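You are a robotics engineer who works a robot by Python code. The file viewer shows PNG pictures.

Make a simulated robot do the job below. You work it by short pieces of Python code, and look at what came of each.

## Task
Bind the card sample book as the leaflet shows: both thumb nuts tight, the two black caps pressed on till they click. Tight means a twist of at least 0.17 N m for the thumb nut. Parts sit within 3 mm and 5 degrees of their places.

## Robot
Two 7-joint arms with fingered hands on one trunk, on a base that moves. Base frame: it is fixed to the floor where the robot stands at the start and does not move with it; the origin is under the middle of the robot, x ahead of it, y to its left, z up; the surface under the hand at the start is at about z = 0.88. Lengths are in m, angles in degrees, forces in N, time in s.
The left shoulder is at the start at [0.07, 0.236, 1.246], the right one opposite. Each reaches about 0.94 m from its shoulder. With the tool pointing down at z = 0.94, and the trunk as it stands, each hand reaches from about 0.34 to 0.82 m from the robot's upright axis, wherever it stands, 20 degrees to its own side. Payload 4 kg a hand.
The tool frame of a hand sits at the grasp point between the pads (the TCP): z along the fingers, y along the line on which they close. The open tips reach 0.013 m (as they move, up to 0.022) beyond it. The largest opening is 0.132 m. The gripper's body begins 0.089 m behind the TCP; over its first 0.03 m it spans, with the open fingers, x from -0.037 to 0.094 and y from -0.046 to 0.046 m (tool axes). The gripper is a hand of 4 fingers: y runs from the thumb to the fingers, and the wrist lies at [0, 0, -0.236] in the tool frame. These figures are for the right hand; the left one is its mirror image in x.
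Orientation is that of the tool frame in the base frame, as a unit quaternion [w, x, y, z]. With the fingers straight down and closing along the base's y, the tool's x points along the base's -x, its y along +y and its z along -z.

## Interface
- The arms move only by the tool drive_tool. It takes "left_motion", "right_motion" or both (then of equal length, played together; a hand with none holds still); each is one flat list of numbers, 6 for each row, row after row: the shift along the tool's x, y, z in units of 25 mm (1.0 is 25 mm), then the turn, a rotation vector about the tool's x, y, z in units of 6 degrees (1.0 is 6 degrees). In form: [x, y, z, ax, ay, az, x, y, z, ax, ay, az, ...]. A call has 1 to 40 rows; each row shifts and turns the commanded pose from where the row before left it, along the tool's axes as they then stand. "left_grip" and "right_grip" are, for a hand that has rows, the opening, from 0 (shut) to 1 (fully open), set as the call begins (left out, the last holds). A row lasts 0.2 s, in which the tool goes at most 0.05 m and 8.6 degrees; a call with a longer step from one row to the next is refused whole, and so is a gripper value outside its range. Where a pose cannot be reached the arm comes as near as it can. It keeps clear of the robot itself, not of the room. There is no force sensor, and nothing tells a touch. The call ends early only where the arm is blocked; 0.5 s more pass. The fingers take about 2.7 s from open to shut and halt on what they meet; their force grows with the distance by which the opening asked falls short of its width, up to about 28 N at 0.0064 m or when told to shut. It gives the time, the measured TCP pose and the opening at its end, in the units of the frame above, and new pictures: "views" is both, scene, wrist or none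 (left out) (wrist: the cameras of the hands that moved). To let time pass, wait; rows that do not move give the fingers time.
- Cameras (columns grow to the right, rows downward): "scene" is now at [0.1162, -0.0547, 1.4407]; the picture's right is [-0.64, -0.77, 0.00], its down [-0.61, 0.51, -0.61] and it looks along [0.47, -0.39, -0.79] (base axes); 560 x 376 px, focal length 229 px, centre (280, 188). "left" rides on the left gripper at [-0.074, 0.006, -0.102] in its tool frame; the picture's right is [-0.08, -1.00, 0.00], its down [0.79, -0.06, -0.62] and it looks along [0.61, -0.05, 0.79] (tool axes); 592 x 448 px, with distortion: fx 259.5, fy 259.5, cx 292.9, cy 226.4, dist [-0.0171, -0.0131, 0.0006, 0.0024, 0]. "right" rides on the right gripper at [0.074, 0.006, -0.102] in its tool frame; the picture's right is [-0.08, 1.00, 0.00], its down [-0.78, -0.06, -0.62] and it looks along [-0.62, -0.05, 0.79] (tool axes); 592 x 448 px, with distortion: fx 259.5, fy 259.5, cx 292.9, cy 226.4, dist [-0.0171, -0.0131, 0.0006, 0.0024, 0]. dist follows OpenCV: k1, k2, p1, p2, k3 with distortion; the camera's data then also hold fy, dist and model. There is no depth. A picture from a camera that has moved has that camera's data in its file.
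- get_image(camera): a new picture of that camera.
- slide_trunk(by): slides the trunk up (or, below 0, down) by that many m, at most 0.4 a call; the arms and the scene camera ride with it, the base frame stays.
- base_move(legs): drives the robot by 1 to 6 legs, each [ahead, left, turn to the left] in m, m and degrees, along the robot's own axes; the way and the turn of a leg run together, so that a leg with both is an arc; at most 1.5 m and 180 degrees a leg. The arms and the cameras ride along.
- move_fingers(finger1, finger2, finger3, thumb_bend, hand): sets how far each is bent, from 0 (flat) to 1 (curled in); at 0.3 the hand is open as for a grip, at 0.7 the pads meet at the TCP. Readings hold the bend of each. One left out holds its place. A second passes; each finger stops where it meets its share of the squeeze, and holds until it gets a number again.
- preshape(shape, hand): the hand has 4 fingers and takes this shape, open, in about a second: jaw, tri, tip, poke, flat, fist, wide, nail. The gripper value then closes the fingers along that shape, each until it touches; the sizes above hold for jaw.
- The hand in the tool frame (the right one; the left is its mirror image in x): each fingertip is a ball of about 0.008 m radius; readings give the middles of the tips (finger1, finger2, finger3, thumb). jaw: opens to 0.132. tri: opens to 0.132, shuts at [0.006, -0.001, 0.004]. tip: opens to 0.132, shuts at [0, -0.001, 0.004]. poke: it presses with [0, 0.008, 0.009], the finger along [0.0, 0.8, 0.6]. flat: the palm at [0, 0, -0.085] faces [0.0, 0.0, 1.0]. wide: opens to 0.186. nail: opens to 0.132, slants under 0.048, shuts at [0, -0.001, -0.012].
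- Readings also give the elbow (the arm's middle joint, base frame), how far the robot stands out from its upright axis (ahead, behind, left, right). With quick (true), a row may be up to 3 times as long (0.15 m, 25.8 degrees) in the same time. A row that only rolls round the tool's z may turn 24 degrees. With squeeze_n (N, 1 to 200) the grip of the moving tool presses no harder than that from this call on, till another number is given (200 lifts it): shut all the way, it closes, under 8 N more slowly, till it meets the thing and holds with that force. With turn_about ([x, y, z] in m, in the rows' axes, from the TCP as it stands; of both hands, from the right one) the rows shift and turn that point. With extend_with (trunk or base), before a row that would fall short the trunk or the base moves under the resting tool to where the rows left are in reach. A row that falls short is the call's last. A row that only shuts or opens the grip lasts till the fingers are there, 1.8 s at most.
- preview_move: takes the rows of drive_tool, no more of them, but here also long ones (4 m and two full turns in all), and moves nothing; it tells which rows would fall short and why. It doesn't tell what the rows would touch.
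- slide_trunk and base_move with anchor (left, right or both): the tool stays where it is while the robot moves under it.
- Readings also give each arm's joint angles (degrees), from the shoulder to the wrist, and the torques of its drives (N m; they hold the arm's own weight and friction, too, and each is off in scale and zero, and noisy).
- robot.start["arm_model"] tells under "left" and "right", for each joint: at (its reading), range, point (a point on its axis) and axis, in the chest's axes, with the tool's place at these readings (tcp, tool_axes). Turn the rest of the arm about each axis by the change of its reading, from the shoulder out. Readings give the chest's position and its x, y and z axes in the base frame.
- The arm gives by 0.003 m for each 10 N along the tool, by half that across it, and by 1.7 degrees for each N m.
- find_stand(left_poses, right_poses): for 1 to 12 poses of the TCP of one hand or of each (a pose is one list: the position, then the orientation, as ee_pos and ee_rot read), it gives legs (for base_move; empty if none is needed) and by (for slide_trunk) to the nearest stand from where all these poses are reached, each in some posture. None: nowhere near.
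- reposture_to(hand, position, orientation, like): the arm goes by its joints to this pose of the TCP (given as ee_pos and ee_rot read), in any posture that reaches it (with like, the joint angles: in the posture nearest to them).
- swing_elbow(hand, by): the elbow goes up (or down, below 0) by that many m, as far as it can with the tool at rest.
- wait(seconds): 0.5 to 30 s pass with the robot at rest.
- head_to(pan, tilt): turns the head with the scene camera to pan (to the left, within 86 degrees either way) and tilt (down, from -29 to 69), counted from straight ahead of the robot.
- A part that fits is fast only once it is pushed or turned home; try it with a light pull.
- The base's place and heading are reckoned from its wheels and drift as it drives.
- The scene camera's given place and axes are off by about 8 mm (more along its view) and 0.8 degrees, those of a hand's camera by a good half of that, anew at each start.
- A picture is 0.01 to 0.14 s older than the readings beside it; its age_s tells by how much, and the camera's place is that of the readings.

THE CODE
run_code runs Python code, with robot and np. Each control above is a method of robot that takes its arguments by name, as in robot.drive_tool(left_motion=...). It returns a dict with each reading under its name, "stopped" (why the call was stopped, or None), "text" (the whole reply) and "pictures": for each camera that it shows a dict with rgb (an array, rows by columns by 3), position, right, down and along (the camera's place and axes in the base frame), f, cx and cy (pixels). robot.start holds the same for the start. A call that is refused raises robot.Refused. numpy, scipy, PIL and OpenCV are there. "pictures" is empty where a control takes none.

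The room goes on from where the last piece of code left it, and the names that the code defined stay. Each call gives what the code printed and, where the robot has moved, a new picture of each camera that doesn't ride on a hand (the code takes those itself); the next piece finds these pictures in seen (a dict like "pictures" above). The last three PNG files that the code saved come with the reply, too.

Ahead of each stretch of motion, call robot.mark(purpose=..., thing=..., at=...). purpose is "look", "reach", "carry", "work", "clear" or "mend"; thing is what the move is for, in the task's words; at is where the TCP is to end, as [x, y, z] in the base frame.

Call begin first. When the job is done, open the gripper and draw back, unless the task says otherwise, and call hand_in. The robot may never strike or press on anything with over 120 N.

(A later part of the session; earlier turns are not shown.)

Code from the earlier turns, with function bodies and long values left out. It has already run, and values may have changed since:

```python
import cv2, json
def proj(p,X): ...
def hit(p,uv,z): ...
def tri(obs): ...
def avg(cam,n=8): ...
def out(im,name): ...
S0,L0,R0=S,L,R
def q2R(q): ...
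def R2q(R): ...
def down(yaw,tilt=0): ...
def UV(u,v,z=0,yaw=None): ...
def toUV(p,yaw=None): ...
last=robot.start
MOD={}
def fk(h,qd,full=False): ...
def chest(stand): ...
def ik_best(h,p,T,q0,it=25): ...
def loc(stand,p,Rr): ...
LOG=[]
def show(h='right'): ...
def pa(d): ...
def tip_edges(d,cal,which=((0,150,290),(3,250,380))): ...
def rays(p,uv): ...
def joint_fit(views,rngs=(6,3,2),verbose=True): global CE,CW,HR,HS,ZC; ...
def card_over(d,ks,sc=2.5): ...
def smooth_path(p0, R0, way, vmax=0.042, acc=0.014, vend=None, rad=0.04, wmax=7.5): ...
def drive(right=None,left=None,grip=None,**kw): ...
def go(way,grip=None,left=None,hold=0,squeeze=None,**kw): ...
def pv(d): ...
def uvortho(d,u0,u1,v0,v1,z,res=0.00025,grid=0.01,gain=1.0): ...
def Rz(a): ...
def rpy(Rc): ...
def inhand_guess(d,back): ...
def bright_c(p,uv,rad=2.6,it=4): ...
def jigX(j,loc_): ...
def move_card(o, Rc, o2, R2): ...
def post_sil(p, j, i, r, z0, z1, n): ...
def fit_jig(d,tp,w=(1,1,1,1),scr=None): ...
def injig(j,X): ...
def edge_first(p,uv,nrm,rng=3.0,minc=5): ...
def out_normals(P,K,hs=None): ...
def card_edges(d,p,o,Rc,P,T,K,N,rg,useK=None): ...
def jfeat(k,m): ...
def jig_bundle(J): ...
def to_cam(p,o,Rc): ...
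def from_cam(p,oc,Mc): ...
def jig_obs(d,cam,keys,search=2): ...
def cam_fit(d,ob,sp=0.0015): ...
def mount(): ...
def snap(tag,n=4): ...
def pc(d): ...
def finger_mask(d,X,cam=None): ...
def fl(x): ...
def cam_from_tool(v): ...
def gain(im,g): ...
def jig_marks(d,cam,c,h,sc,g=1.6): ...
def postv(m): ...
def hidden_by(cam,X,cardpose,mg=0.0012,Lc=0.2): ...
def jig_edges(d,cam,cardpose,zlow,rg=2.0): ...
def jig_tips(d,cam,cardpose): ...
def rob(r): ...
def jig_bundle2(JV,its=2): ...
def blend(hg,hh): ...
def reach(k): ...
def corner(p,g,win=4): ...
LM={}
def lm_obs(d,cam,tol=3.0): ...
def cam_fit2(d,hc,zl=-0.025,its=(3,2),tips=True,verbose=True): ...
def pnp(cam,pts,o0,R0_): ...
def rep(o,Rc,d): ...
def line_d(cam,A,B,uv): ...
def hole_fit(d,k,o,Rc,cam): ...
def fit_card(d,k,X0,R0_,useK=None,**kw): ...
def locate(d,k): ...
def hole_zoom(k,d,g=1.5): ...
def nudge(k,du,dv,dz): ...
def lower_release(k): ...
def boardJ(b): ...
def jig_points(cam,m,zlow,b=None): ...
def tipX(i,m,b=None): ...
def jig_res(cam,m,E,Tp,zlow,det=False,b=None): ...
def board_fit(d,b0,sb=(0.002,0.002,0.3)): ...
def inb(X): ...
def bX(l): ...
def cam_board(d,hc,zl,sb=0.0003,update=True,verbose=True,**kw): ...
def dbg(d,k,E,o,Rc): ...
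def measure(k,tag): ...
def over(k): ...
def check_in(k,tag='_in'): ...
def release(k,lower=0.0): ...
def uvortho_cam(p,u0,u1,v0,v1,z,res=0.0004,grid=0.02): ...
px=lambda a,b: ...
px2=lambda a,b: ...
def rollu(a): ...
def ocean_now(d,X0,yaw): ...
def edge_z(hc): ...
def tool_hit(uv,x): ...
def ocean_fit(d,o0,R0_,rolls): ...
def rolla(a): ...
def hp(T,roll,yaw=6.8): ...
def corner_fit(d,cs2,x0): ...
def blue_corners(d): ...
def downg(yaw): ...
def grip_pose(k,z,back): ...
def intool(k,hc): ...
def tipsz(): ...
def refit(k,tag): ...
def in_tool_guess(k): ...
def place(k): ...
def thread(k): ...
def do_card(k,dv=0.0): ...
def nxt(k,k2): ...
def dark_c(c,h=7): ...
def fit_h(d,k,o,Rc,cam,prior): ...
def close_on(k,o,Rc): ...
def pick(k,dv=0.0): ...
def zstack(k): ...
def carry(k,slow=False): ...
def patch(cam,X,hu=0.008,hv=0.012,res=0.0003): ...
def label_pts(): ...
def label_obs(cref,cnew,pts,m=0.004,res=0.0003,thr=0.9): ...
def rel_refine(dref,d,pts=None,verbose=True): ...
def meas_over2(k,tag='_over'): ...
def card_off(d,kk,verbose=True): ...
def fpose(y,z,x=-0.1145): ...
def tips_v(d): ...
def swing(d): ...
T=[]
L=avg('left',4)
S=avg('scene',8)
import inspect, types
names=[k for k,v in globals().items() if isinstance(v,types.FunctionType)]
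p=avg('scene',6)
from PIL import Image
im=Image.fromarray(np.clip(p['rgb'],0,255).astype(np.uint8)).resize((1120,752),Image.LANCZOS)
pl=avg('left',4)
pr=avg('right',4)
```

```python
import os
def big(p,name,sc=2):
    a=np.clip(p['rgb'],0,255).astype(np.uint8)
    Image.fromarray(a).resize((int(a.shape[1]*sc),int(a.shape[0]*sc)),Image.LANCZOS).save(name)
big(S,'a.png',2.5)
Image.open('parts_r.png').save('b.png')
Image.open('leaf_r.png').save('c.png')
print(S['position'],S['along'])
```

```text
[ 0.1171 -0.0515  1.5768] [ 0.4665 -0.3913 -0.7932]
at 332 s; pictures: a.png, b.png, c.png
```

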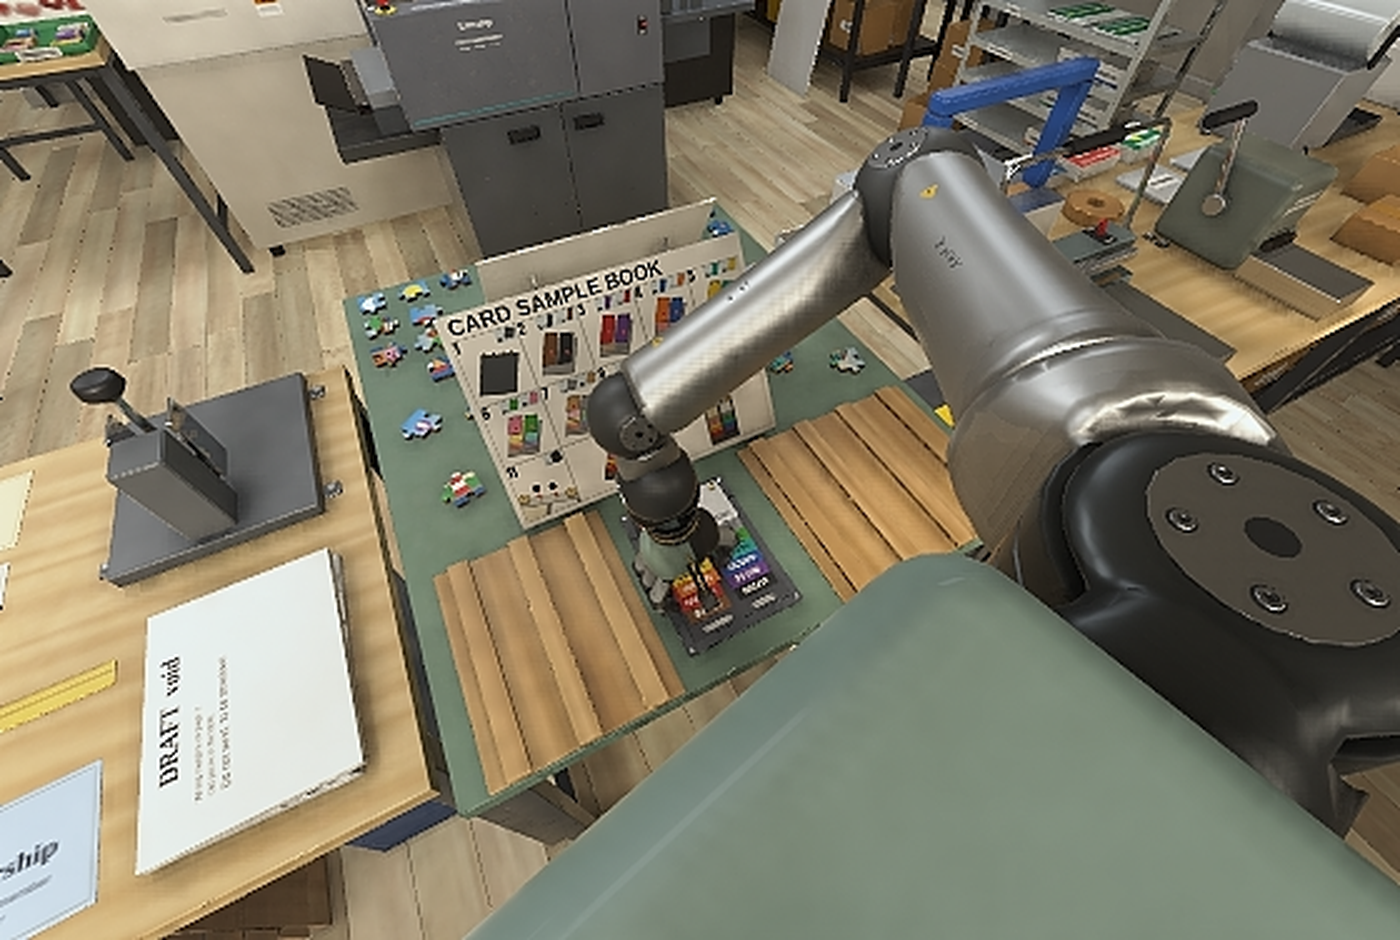

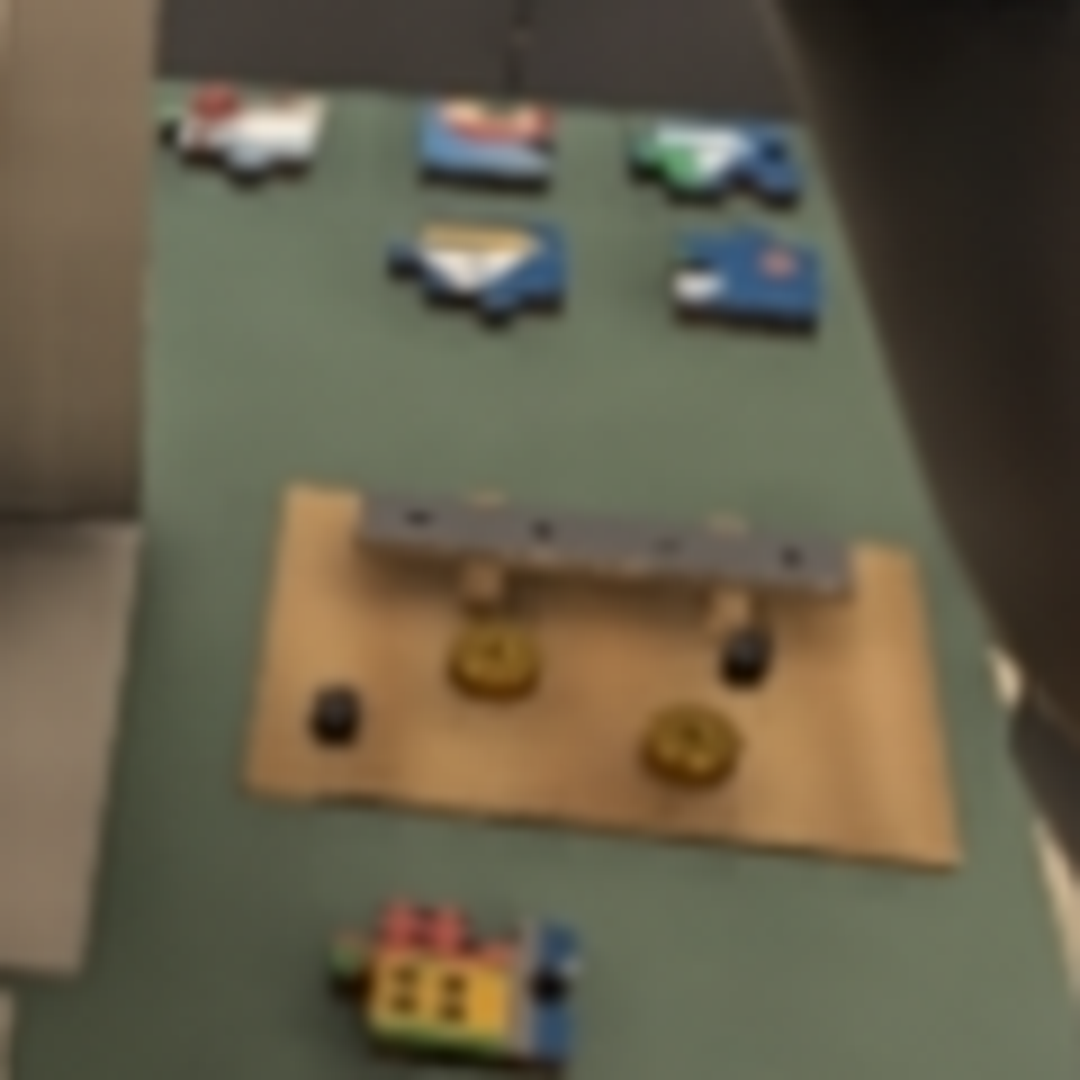

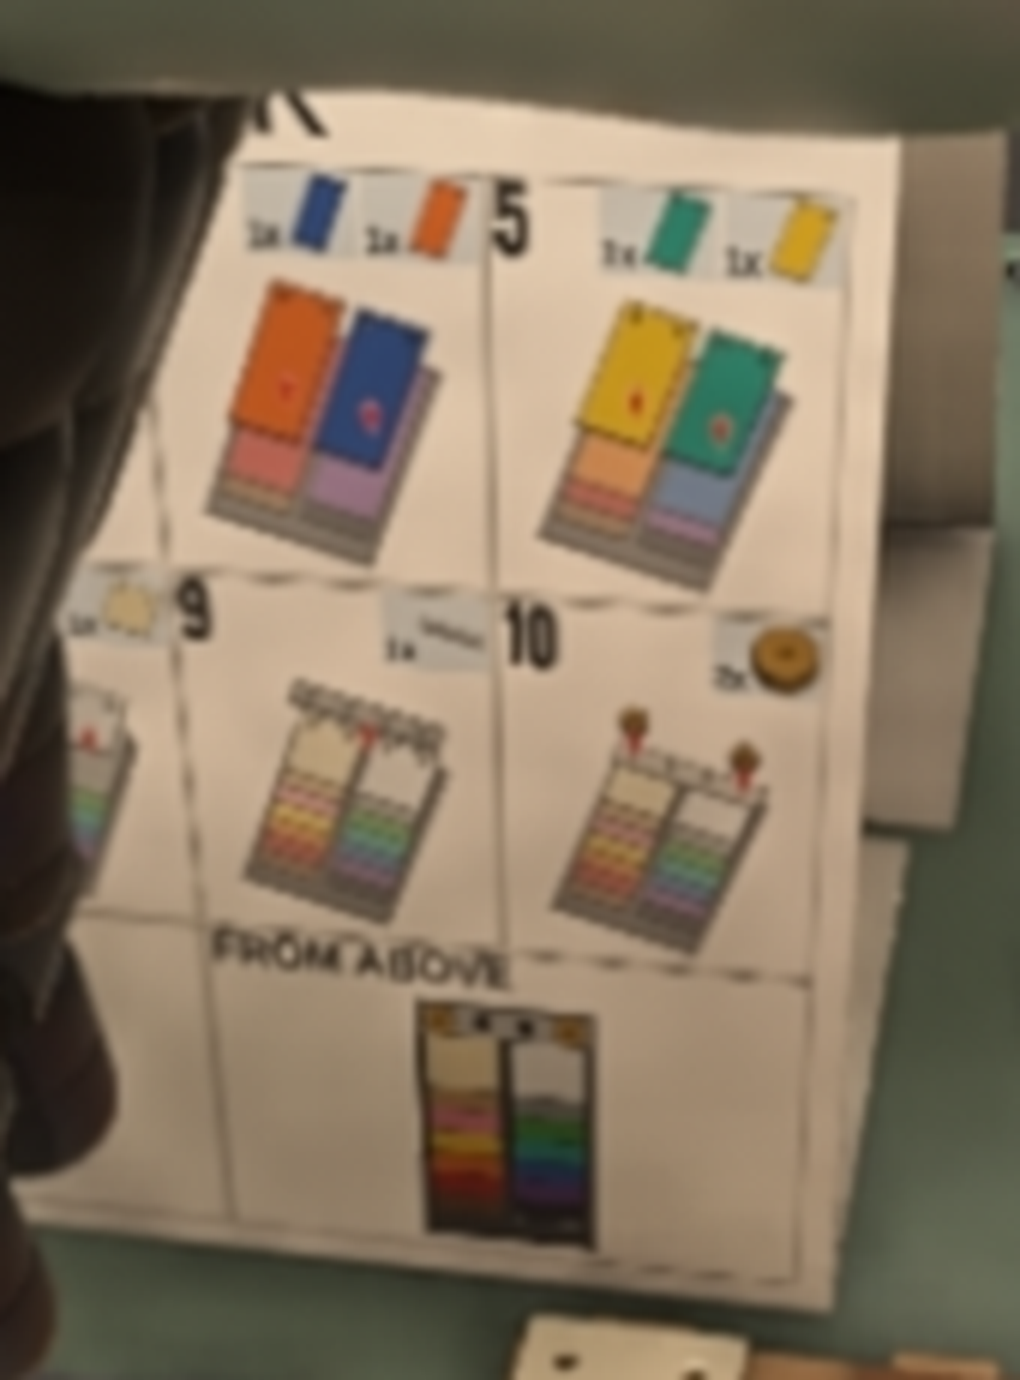

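```python
big(S0,'a.png',2.5)
big(R0,'b.png',2)
LG={d['tag']:d for d in LOG}
big(LG['SNOW_pre']['p'],'c.png',2)
print(R0['position'],R0['along'])
```

```text
[ 0.2938 -0.5319  1.2584] [ 0.6143 -0.0479 -0.7877]
at 332 s; pictures: a.png, b.png, c.png
```

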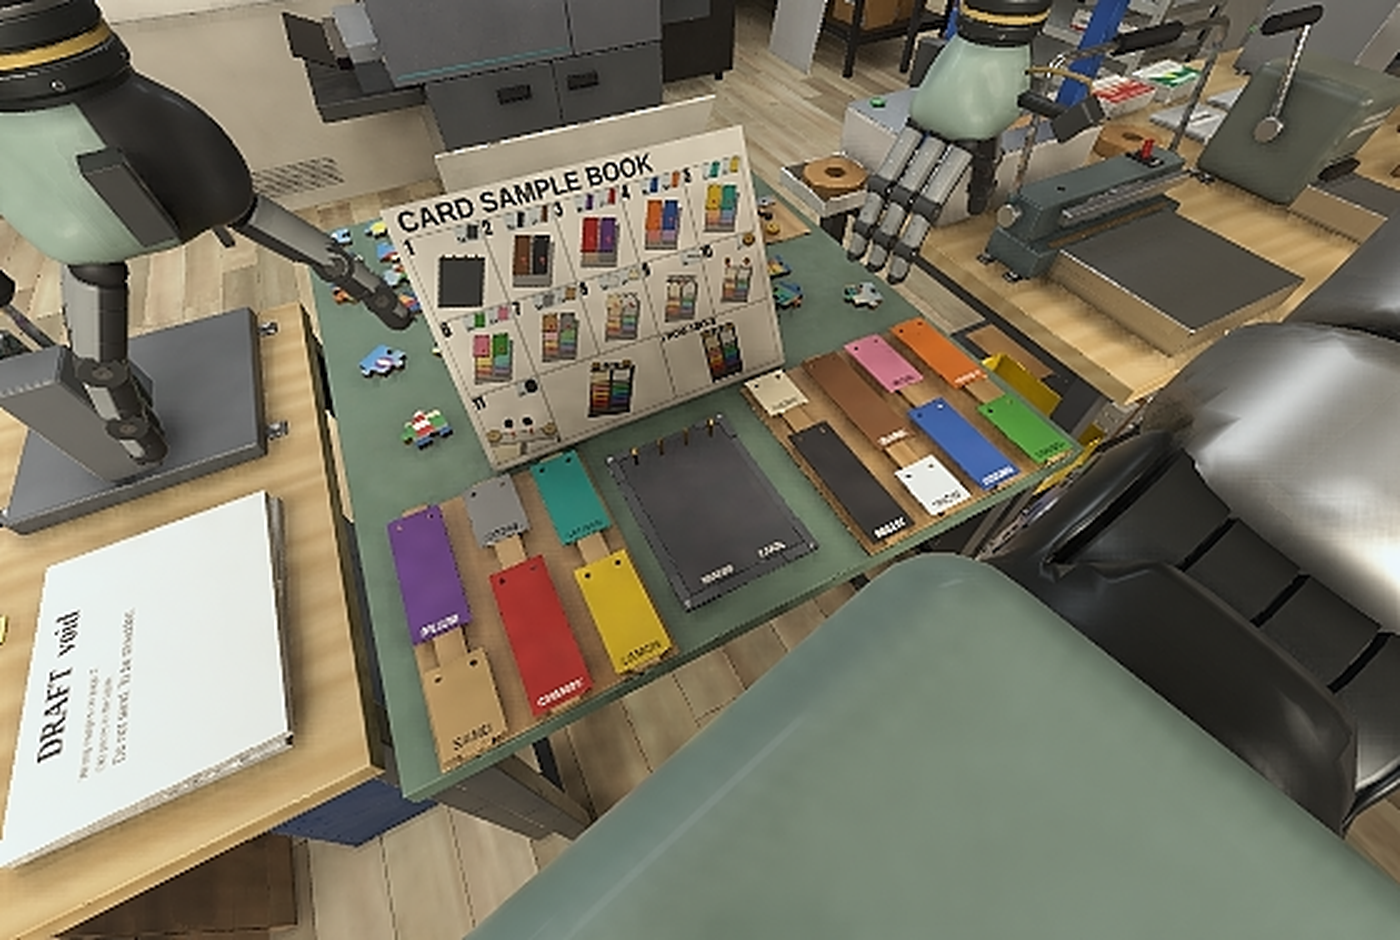

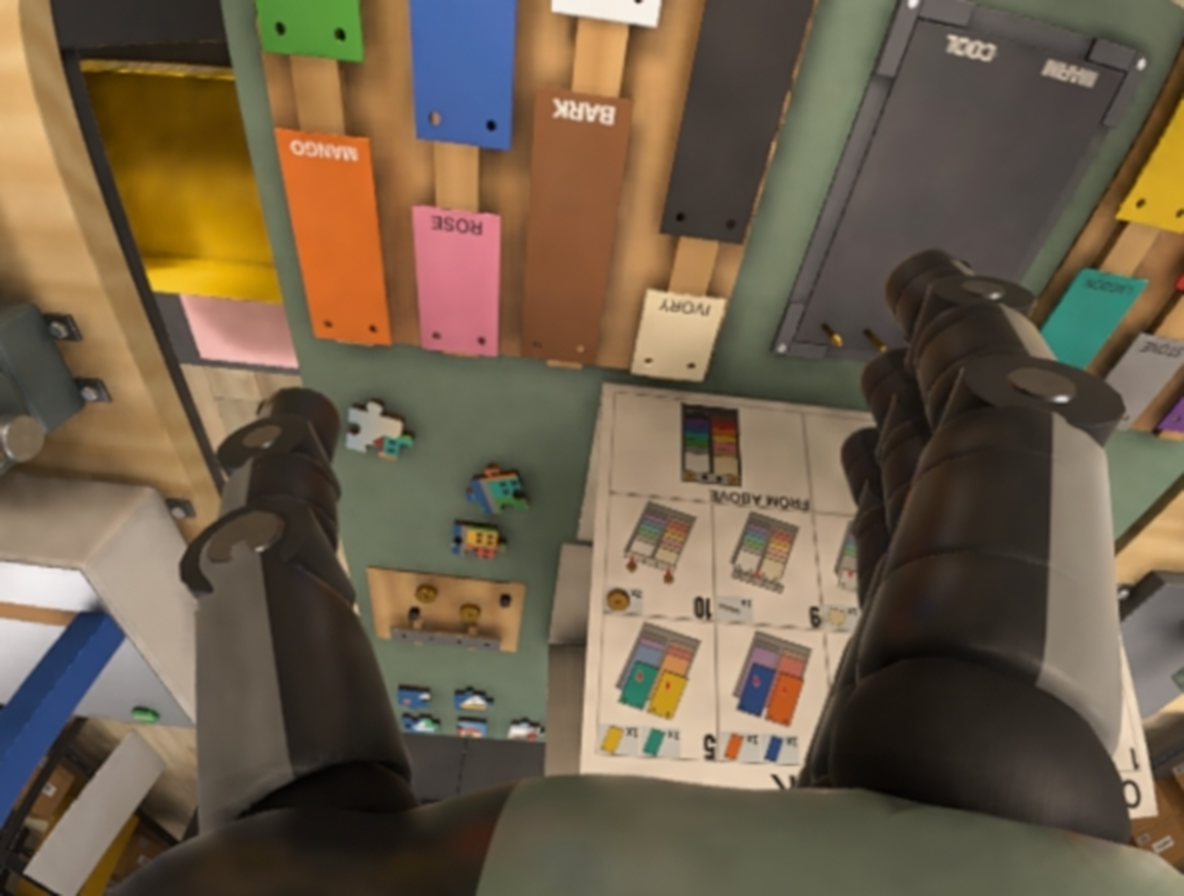

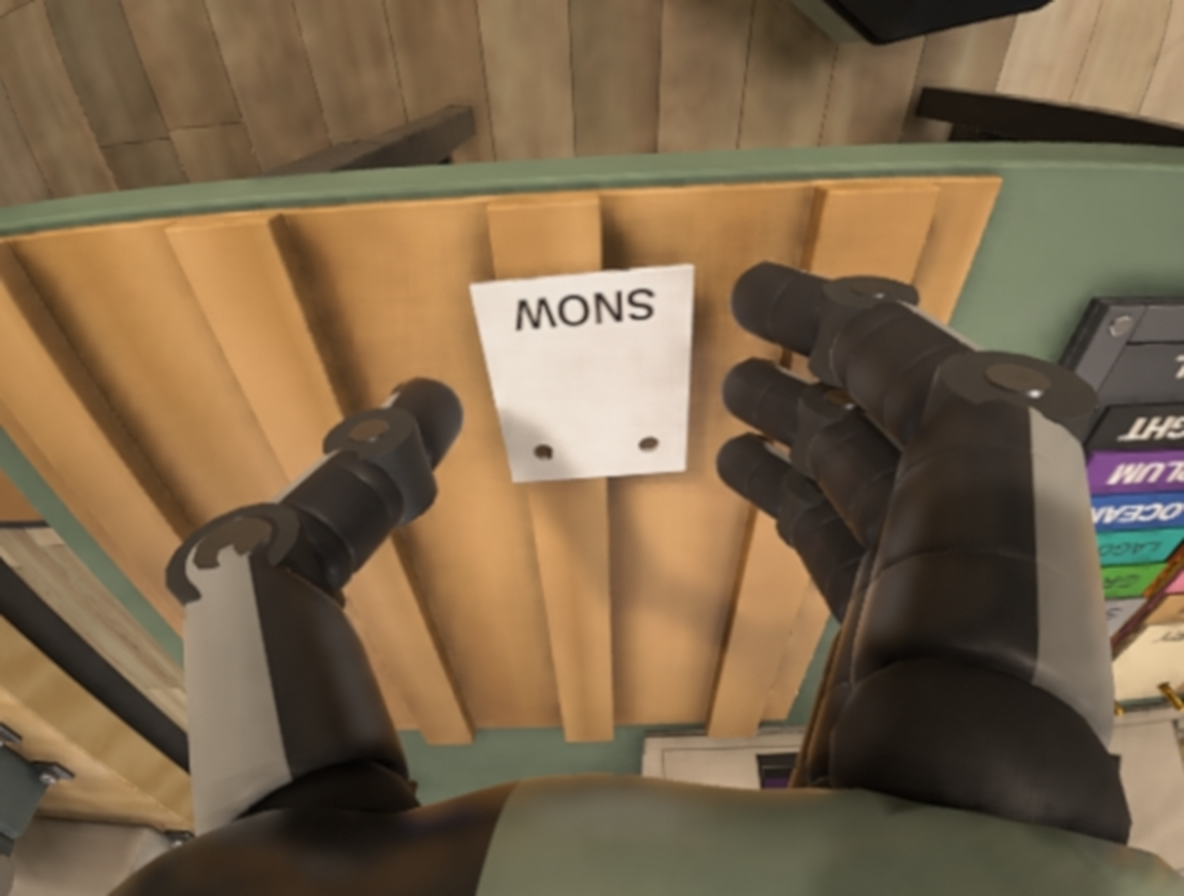

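```python
np.set_printoptions(precision=4,suppress=True)
d=LG['SNOW_pre']; c=pa(d)
for n,uv,z in [('rleg a',(470,107),0),('rleg b',(473,133),0),('lleg a',(925,88),0),('lleg b',(917,116),0),('base c',(875,43),0.05),('base c',(875,43),0.15),('base c2',(1048,3),0.15),('base low',(835,41),0.02)]:
    X=hit(c,np.array(uv)/2.,z); print(n,X,toUV(X))
# left camera now
for n,uv,z in [('b1',(585,340),0.05),('b2',(592,245),0.05),('b3',(668,183),0.05),('b4',(645,400),0.05),('b5',(795,355),0.05),('b6',(812,290),0.05),
  ('t1',(608,262),0.2),('t2',(680,215),0.2),('t3',(608,330),0.2),('col l',(648,352),0.2),('col r',(745,354),0.2),
  ('rear bench foot',(335,432),0),('rear foot2',(1082,595),0),('rear shelf',(340,480),0.2),('rear top',(340,680),0.88),('rear top2',(720,735),0.88),('left bench',(400,110),0.88)]:
    X=hit(pl,np.array(uv)/2.,z); print(n,X,toUV(X))
print(pl['position'])
# right bench
for n,uv,z in [('rb edge',(60,50),0.88),('rb edge',(220,505),0.88)]:
    X=hit(R0,np.array(uv)/2.,z); print(n,X,toUV(X))
for n,uv,z in [('rb corner',(1122,402),0.88),('rb far',(905,235),0.88),('rb front',(1245,318),0.88),('table rf',(1095,437),0.88),('table lf',(405,797),0.88)]:
    X=hit(S0,np.array(uv)/2.5,z); print(n,X,toUV(X))
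for n,uv,z in [('rb front',(990,305),0.88),('rb front',(1118,240),0.88)]:
    X=hit(p,np.array(uv)/2.,z); print(n,X,toUV(X))
```

```text
rleg a [ 0.2034 -0.6897  0.    ] [ 0.3423 -0.6323  0.    ]
rleg b [ 0.2403 -0.6984  0.    ] [ 0.3802 -0.6332  0.    ]
lleg a [0.3545 0.0495 0.    ] [0.3365 0.1221 0.    ]
lleg b [0.3943 0.0403 0.    ] [0.3773 0.1214 0.    ]
base c [ 0.2686 -0.0585  0.05  ] [ 0.2749 -0.0014  0.05  ]
base c [ 0.2603 -0.1031  0.15  ] [ 0.276  -0.0467  0.15  ]
base c2 [0.2573 0.1313 0.15  ] [0.2244 0.1819 0.15  ]
base low [ 0.255  -0.1068  0.02  ] [ 0.2716 -0.0515  0.02  ]
b1 [-0.1488  0.263   0.05  ] [-0.2002  0.2263  0.05  ]
b2 [0.1078 0.2653 0.05  ] [0.0503 0.2819 0.05  ]
b3 [0.2605 0.1024 0.05  ] [0.2335 0.1543 0.05  ]
b4 [-0.3307  0.0686  0.05  ] [-0.3377 -0.0016  0.05  ]
b5 [-0.1488 -0.3317  0.05  ] [-0.0765 -0.3554  0.05  ]
b6 [ 0.0391 -0.3154  0.05  ] [ 0.1038 -0.3004  0.05  ]
t1 [0.1176 0.2314 0.2   ] [0.0669 0.2508 0.2   ]
t2 [0.2277 0.0897 0.2   ] [0.2041 0.1351 0.2   ]
t3 [-0.0452  0.2145  0.2   ] [-0.0888  0.2005  0.2   ]
col l [-0.0963  0.1091  0.2   ] [-0.1169  0.0867  0.2   ]
col r [-0.0829 -0.1334  0.2   ] [-0.0534 -0.1477  0.2   ]
rear bench foot [-0.5615  1.0571  0.    ] [-0.769   0.9172  0.    ]
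rear foot2 [-1.2156 -2.0225 -0.    ] [-0.7686 -2.231  -0.    ]
rear shelf [-0.5891  0.9728  0.2   ] [-0.7785  0.8291  0.2   ]
rear top [-0.4689  0.6987  0.88  ] [-0.604  0.586  0.88 ]
rear top2 [-0.6345 -0.0635  0.88  ] [-0.6074 -0.194   0.88  ]
left bench [0.4456 0.4548 0.88  ] [0.3413 0.5375 0.88  ]
[0.4946 0.3081 1.3709]
rb edge [ 0.2516 -0.8515  0.88  ] [ 0.4231 -0.7806  0.88  ]
rb edge [ 0.6262 -0.9331  0.88  ] [ 0.8065 -0.7826  0.88  ]
rb corner [ 0.1689 -0.8433  0.88  ] [ 0.3405 -0.7897  0.88  ]
rb far [ 0.6183 -0.9528  0.88  ] [ 0.8028 -0.8034  0.88  ]
rb front [ 0.1337 -1.1663  0.88  ] [ 0.3733 -1.113   0.88  ]
table rf [ 0.1611 -0.755   0.88  ] [ 0.3145 -0.705   0.88  ]
table lf [0.3367 0.0904 0.88  ] [0.3105 0.1585 0.88  ]
rb front [ 0.0777 -1.2406  0.88  ] [ 0.334  -1.1974  0.88  ]
rb front [-0.0333 -1.7366  0.88  ] [ 0.3285 -1.7056  0.88  ]
at 332 s; pictures: none, as the robot has not moved
```

```python
def drawlines(p,segs,name,sc=2,box=None,g=1.0):
    import cv2
    a=np.clip(p['rgb']*g,0,255).astype(np.uint8)
    if box is None: box=(0,0,a.shape[1],a.shape[0])
    x0,y0,x1,y1=box
    a=cv2.resize(a[y0:y1,x0:x1],None,fx=sc,fy=sc,interpolation=cv2.INTER_CUBIC)
    for X,col in segs:
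        X=np.array(X,float)
        uv=np.array([proj(p,x) for x in X]).reshape(-1,2)
        uv=(uv-[x0,y0]+0.5)*sc-0.5
        if len(uv)==1: cv2.circle(a,tuple(np.round(uv[0]).astype(int)),3,col,-1)
        else: cv2.polylines(a,[np.round(uv*16).astype(np.int32)],False,col,1,cv2.LINE_AA,4)
    Image.fromarray(a).save(name)
def seg(a,b,n=12): return np.linspace(np.array(a,float),np.array(b,float),n)
segs=[]
cz=1.3815
for dz,col in [(-0.15,(255,0,0)),(-0.2,(0,255,0)),(-0.25,(0,0,255)),(-0.3,(255,255,0))]:
    z=cz+dz
    P4=[(0.12,0.13,z),(0.12,-0.13,z),(-0.12,-0.13,z),(-0.12,0.13,z)]
    for i in range(4): segs.append((seg(P4[i],P4[(i+1)%4]),col))
drawlines(pl,segs,'a.png',4,(300,200,592,448))
big(L0,'b.png',2)
```

```text
at 332 s; pictures: a.png, b.png
```

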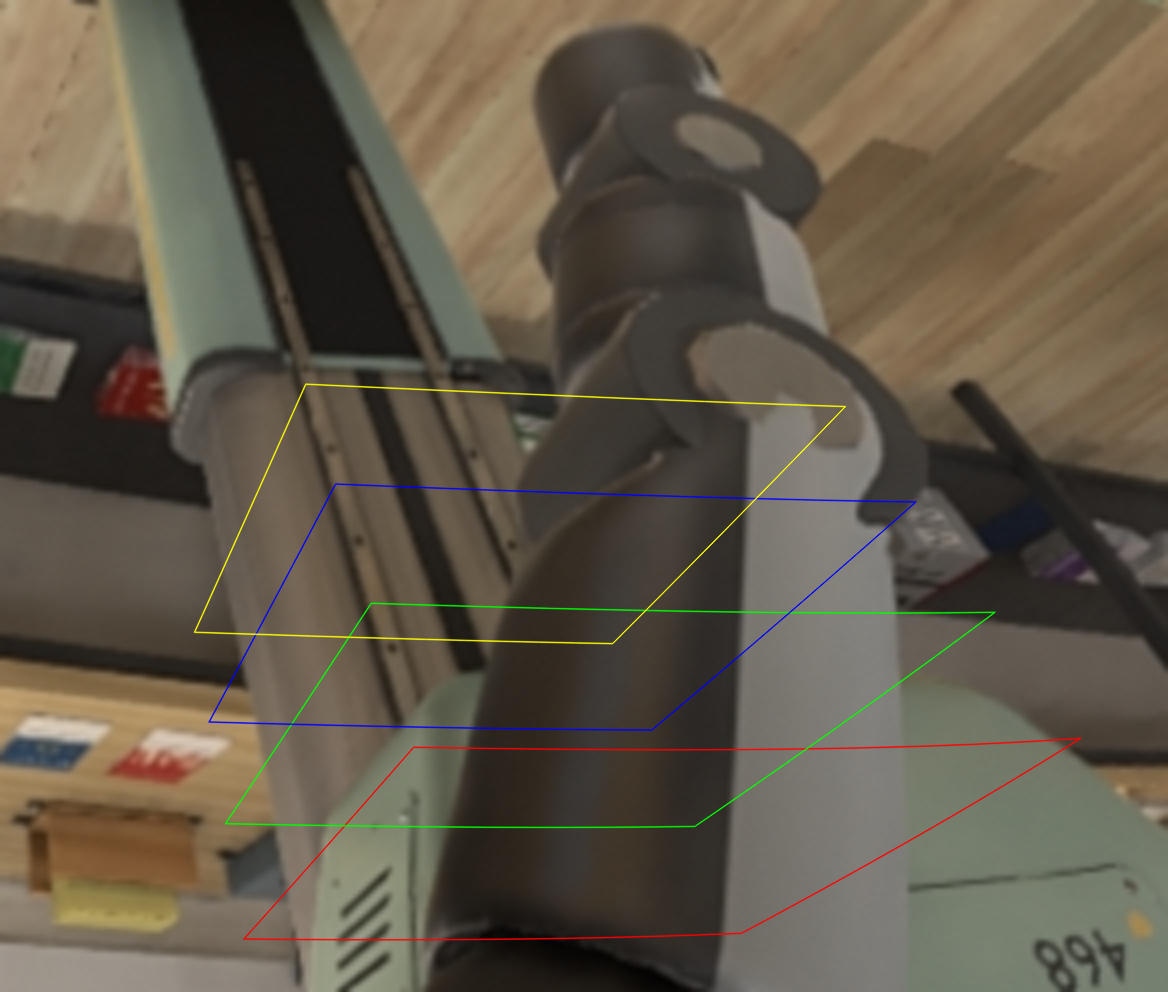

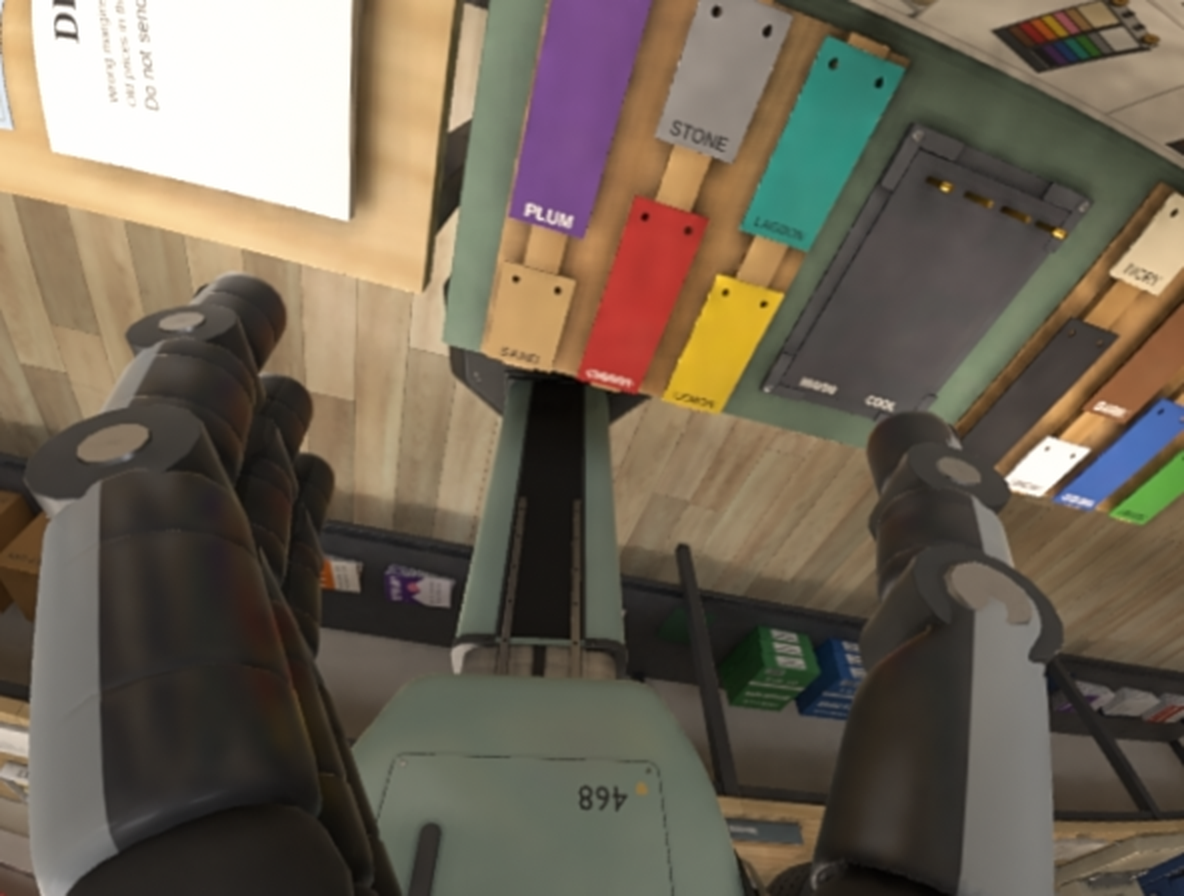

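```python
c0=dict(L0); c1=dict(pl)
ch0=np.array(robot.start['chest position']) if 'chest position' in robot.start else None
print([k for k in robot.start.keys()])
ch1=np.array([0.0032,0.0005,1.3815])
print(ch0, c0['position'])
c1['position']=np.array(pl['position'])-(ch1-ch0)
for n,a,b in [('dot',(642,789),(1141,923)),('screw',(652,771),(1131,885)),('br',(630,682),(950,683)),('bl',(425,678),(465,675))]:
    X=tri([(c0,np.array(a)/2.),(c1,np.array(b)/4.+[300,200])])
    X=X[0] if isinstance(X,tuple) else X
    print(n,X,X-ch0)
for n,a,b in [('colL',(458,642),(190,365)),('colR',(622,643),(505,362))]:
    X=tri([(c0,np.array(a)/2.),(dict(pl),np.array(b)/4.+[300,200])]); print(n,X)
```

```text
['stopped', 'text', 'time', 'left_ee_pos', 'left_ee_rot', 'left_gripper_width', 'left_shape', 'left_bend', 'left_fingertips', 'left_joint angles', 'left_joint torques', 'left_elbow', 'right_ee_pos', 'right_ee_rot', 'right_gripper_width', 'right_shape', 'right_bend', 'right_fingertips', 'right_joint angles', 'right_joint torques', 'right_elbow', 'trunk travel left (down, up)', 'robot x, y, heading', 'stands out', 'chest position', 'chest axes', 'head pan, tilt', 'pictures', 'arm_model']
[ 0.0035 -0.0027  1.2452] [ 0.5602 -0.0157  1.3077]
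dot [ 0.1408 -0.0893  1.1641] [ 0.1373 -0.0866 -0.0811]
screw [ 0.1363 -0.0986  1.1506] [ 0.1328 -0.0959 -0.0946]
br [ 0.1238 -0.0886  1.0746] [ 0.1203 -0.0859 -0.1706]
bl [0.1079 0.0932 1.0682] [ 0.1044  0.0959 -0.177 ]
colL (array([-0.09  ,  0.1093,  0.9114]), [array([-0.1, -0.7]), array([0.2, 0.7])])
colR (array([-0.0727, -0.1137,  0.9106]), [array([-0.3, -1.1]), array([0.4, 1. ])])
at 332 s; pictures: none, as the robot has not moved
```

```python
print(robot.start['arm_model']['right'])
q=np.array(last['right_joint angles'])
o=fk('right',q); print(o)
o=fk('right',q,True); print(len(o)); print(o)
print(chest((0,0,0,0.136)))
print(loc((0,0,0,0.136),np.array(last['right_ee_pos']),q2R(last['right_ee_rot'])))
print(ik_best('right',*loc((0,0,0,0.136),np.array(last['right_ee_pos']),q2R(last['right_ee_rot'])),q))
print(down(0),down(-12),down(78))
# wall
for n,a,b in [('wall TL',(437,155),(479,262)),('wall TR',(714,96),(715,198)),('leaf TR',(742,127),(738,233)),('leaf TL',(381,209),(433,318))]:
    X,r=tri([(S0,np.array(a)/2.5),(S,np.array(b)/2.5)]); print(n,toUV(X),r)
for n,uv in [('foot',(550,645)),('plate front',(560,545)),('leaf base',(578,540)),('leaf br',(603,382))]:
    print(n,toUV(hit(R0,np.array(uv)/2.,0.881)))
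print(LM)
```

```text
{'at': [8.12, 128.06, -4.24, 105.58, -83.84, 37.55, 13.48], 'range': [[-66.0, 170.0], [-23.0, 147.0], [-147.0, 147.0], [2.0, 144.0], [-84.0, 84.0], [-115.0, 115.0], [-172.0, 172.0]], 'point': [[0.0667, -0.1599, 0.0008], [0.0667, -0.2331, 0.0009], [0.0575, -0.315, 0.0646], [0.0671, -0.5076, 0.2161], [0.3481, -0.4849, 0.2125], [0.3595, -0.5315, 0.1504], [0.3597, -0.5317, 0.0954]], 'axis': [[0.0, -1.0, 0.0019], [-0.9896, -0.0003, -0.1439], [-0.0887, -0.7862, 0.6116], [-0.0399, 0.6164, 0.7865], [0.1818, -0.7695, 0.6123], [0.9726, 0.2326, 0.0035], [0.0043, -0.0027, -1.0]], 'slides': [False, False, False, False, False, False, False], 'tcp': [0.3605, -0.5322, -0.0859], 'tool_axes': [[-1.0, 0.0006, -0.0043], [0.0006, 1.0, -0.0027], [0.0043, -0.0027, -1.0]]}
(array([ 0.3787, -0.2604, -0.4714]), array([[-0.9795,  0.2002, -0.0242],
       [ 0.2015,  0.967 , -0.1562],
       [-0.0079, -0.1578, -0.9874]]))
4
(array([ 0.3787, -0.2604, -0.4714]), array([[-0.9795,  0.2002, -0.0242],
       [ 0.2015,  0.967 , -0.1562],
       [-0.0079, -0.1578, -0.9874]]), array([[ 0.0667, -0.1599,  0.0008],
       [ 0.0667, -0.2331,  0.0009],
       [ 0.1423, -0.3048, -0.0017],
       [ 0.3364, -0.4528, -0.0249],
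       [ 0.409 , -0.2184, -0.1637],
       [ 0.3843, -0.2234, -0.238 ],
       [ 0.383 , -0.2321, -0.2923]]), array([[ 0.    , -1.    ,  0.0019],
       [-0.0375, -0.0019, -0.9993],
       [ 0.7248, -0.6884, -0.0258],
       [ 0.3883,  0.3774,  0.8407],
       [ 0.908 , -0.3125, -0.2791],
       [ 0.278 ,  0.9477, -0.1567],
       [-0.0242, -0.1562, -0.9874]]))
(array([0.    , 0.    , 1.3812]), array([[1., 0., 0.],
       [0., 1., 0.],
       [0., 0., 1.]]))
(array([ 0.3842, -0.2617, -0.4733]), array([[-0.9795,  0.1992, -0.0298],
       [ 0.2014,  0.9671, -0.1552],
       [-0.0021, -0.1581, -0.9874]]))
(array([  91.4886,   41.3765, -126.6033,  117.2569,  -66.3553,  -15.3164,   85.2228]), np.float64(17.64465632029021))
Rotation.from_matrix(array([[-1.,  0.,  0.],
                            [ 0.,  1.,  0.],
                            [ 0.,  0., -1.]])) Rotation.from_matrix(array([[-0.9781,  0.2079,  0.    ],
                            [ 0.2079,  0.9781,  0.    ],
                            [ 0.    ,  0.    , -1.    ]])) Rotation.from_matrix(array([[-0.2079, -0.9781,  0.    ],
                            [-0.9781,  0.2079,  0.    ],
                            [-0.    ,  0.    , -1.    ]]))
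wall TL [ 0.8607 -0.0841  1.1432] [array([ 0.6, -0.2]), array([-0.5,  0.1])]
wall TR [ 0.8687 -0.444   1.1402] [array([ 0.3, -0. ]), array([-0.3, -0. ])]
leaf TR [ 0.7635 -0.4239  1.1432] [array([ 0., -0.]), array([-0., -0.])]
leaf TL [ 0.7762 -0.0065  1.1391] [array([ 0., -0.]), array([-0., -0.])]
foot [ 1.0121 -0.4257  0.881 ]
plate front [ 0.8187 -0.4316  0.881 ]
leaf base [ 0.8084 -0.4134  0.881 ]
leaf br [ 0.6144 -0.416   0.881 ]
{'A': array([ 0.5719, -0.307 ,  0.8944]), 'B': array([ 0.5881, -0.2567,  0.9061]), 'C': array([ 0.5449, -0.4275,  0.8954])}
at 332 s; pictures: none, as the robot has not moved
```

```python
from scipy.spatial.transform import Rotation as Rot
import time
def st_uv(u,v,th,dz): 
    p=UV(u,v,0); return (p[0],p[1],th-12,dz)
def Ruv(a):  # tool down; a = heading of tool y relative to +v (ccw, deg)
    return down(a-12).as_matrix()
def solve(stand,p,Rm,q0):
    r=ik_best('right',*loc(stand,p,Rm),np.array(q0,float))
    if r is None or r[0] is None: return None,-99
    q,m=r
    o,Rr=fk('right',q); pl_,Rl=loc(stand,p,Rm)
    if np.linalg.norm(o-pl_)>0.002 or Rot.from_matrix(Rr.T@Rl).magnitude()>0.02: return q,-50
    return q,m
t0=time.time()
qj=[90,42,-125,117,-66,-15,0]; qp=[70,70,-90,40,-20,-50,-40]
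for (u,v,th) in [(0.2,-0.35,30),(0.17,-0.37,45),(0.19,-0.36,45),(0.15,-0.39,60),(0.24,-0.33,25)]:
  for dz in (-0.05,0.05,0.136):
    st=st_uv(u,v,th,dz); o=[]
    for nm,pp,q0 in [('jig',(0.5445,-0.209,0.91),qj),('jigL',(0.5445,-0.158,0.91),qj),('jigR',(0.5445,-0.26,0.91),qj),('bar',(1.013,-0.567,0.91),qp),('capA',(0.924,-0.495,0.895),qp)]:
        q,m=solve(st,UV(*pp),Ruv(90),q0); o.append('%s %5.1f'%(nm,m))
        if nm in('jig','bar'): o.append(str(np.round(q).astype(int)) if q is not None else 'None')
    print(u,v,th,dz,' '.join(o))
print(time.time()-t0)
```

```text
Traceback (most recent call last):
  File "code179", line 21, in <module>
    q,m=solve(st,UV(*pp),Ruv(90),q0); o.append('%s %5.1f'%(nm,m))
        ~~~~~^^^^^^^^^^^^^^^^^^^^^^^
  File "code179", line 9, in solve
    r=ik_best('right',*loc(stand,p,Rm),np.array(q0,float))
                       ~~~^^^^^^^^^^^^
  File "code9", line 16, in loc
    c,Rz=chest(stand); return Rz.T@(p-c),Rz.T@Rr.as_matrix()
                                              ^^^^^^^^^^^^
AttributeError: 'numpy.ndarray' object has no attribute 'as_matrix'
at 332 s; pictures: none, as the robot has not moved
```

```python
def Ruv(a): return down(a-12)
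qj=[90,42,-125,117,-66,-15,0]; qp=[70,70,-90,40,-20,-50,-40]
t0=time.time()
for (u,v,th) in [(0.2,-0.35,30),(0.17,-0.37,45),(0.19,-0.36,45),(0.15,-0.39,60),(0.24,-0.33,25)]:
  for dz in (-0.05,0.05,0.136):
    st=st_uv(u,v,th,dz); o=[]
    for nm,pp,q0 in [('jig',(0.5445,-0.209,0.91),qj),('jigL',(0.5445,-0.158,0.91),qj),('jigR',(0.5445,-0.26,0.91),qj),('bar',(1.013,-0.567,0.91),qp),('capA',(0.924,-0.495,0.895),qp)]:
        q,m=solve(st,UV(*pp),Ruv(90),q0); o.append('%s %5.1f'%(nm,m))
        if nm in('jig','bar'): o.append(str(np.round(q).astype(int)) if q is not None else 'None')
    print(u,v,th,dz,' '.join(o))
print(time.time()-t0)
```

```text
0.2 -0.35 30 -0.05 jig  15.9 [ 122   16 -118  128  -57   13   49] jigL  25.2 jigR   7.4 bar   7.4 [ 103   41 -138   32  -77   39  -68] capA  10.8
0.2 -0.35 30 0.05 jig  21.6 [ 105   14 -121  122  -59   -2   44] jigL  25.8 jigR  13.5 bar  14.7 [  90   40 -132   28  -67   37  -65] capA  18.1
0.2 -0.35 30 0.136 jig  23.9 [  90   14 -122  113  -60  -12   36] jigL  24.3 jigR  22.9 bar   4.6 [  78   34 -142   19  -49   48  -52] capA  24.4
0.17 -0.37 45 -0.05 jig  10.1 [ 123   34 -123  134  -62   11   50] jigL  19.1 jigR   1.7 bar   3.5 [ 108   59 -138   32  -80   32  -74] capA   2.3
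0.17 -0.37 45 0.05 jig  16.1 [ 104   33 -123  128  -62   -5   45] jigL  23.4 jigR   8.3 bar  15.0 [  91   60 -129   30  -69   32  -68] capA  14.5
0.17 -0.37 45 0.136 jig  22.8 [  89   33 -122  119  -61  -16   37] jigL  23.9 jigR  18.2 bar  14.2 [  75   53 -133   21  -52   44  -57] capA  25.0
0.19 -0.36 45 -0.05 jig   6.4 [ 123   33 -122  138  -62   10   55] jigL  15.5 jigR -50.0 bar   2.5 [ 116   67 -136   45  -82   22  -70] capA   0.0
0.19 -0.36 45 0.05 jig  12.6 [ 104   31 -123  131  -62   -7   50] jigL  21.1 jigR   4.9 bar  14.1 [  96   68 -126   44  -70   23  -66] capA  13.3
0.19 -0.36 45 0.136 jig  22.1 [  88   32 -122  122  -62  -18   41] jigL  23.6 jigR  15.2 bar  24.9 [  77   61 -120   34  -59   29  -63] capA  25.1
0.15 -0.39 60 -0.05 jig   3.5 [ 127   54 -128  141  -70    8   50] jigL  12.1 jigR -50.0 bar  31.9 [-28 115 -35  55 -40  52 -41] capA  28.3
0.15 -0.39 60 0.05 jig   9.9 [ 105   54 -125  134  -67   -9   45] jigL  17.9 jigR   2.8 bar  14.3 [  88   76 -127   26  -70   34  -73] capA  22.3
0.15 -0.39 60 0.136 jig  19.5 [  86   53 -120  125  -63  -20   37] jigL  22.4 jigR  13.2 bar  21.8 [  65   71 -125   24  -48   46  -56] capA  29.1
0.24 -0.33 25 -0.05 jig  12.6 [ 122    9 -114  131  -56   12   54] jigL  22.1 jigR   3.9 bar   9.1 [ 109   45 -134   50  -75   30  -61] capA  11.8
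0.24 -0.33 25 0.05 jig  18.5 [ 105    6 -120  125  -58   -3   49] jigL  23.5 jigR  10.3 bar  16.5 [  95   45 -126   46  -68   25  -60] capA  18.4
0.24 -0.33 25 0.136 jig  23.5 [  90    7 -122  116  -61  -14   41] jigL  23.1 jigR  20.1 bar  22.9 [  81   39 -123   33  -61   27  -62] capA  24.4
2.0906035900115967
at 332 s; pictures: none, as the robot has not moved
```

```python
def octa(u,v,th,z,r=0.288):
    return [UV(u+r*np.cos(np.radians(th+22.5+45*i)),v+r*np.sin(np.radians(th+22.5+45*i)),z) for i in range(9)]
segs=[]
for z,col in [(0.0,(255,0,0)),(0.22,(255,255,0))]:
    O=octa(0.215,-0.34,35,z)
    for i in range(8): segs.append((seg(O[i],O[i+1]),col))
drawlines(S0,segs,'a.png',5,(170,130,470,376),1.3)
drawlines(S,segs,'b.png',5,(170,130,470,376),1.3)
drawlines(pa(LG['GRASS_pre']),segs,'c.png',2,None,1.3)
```

```text
at 332 s; pictures: a.png, b.png, c.png
```

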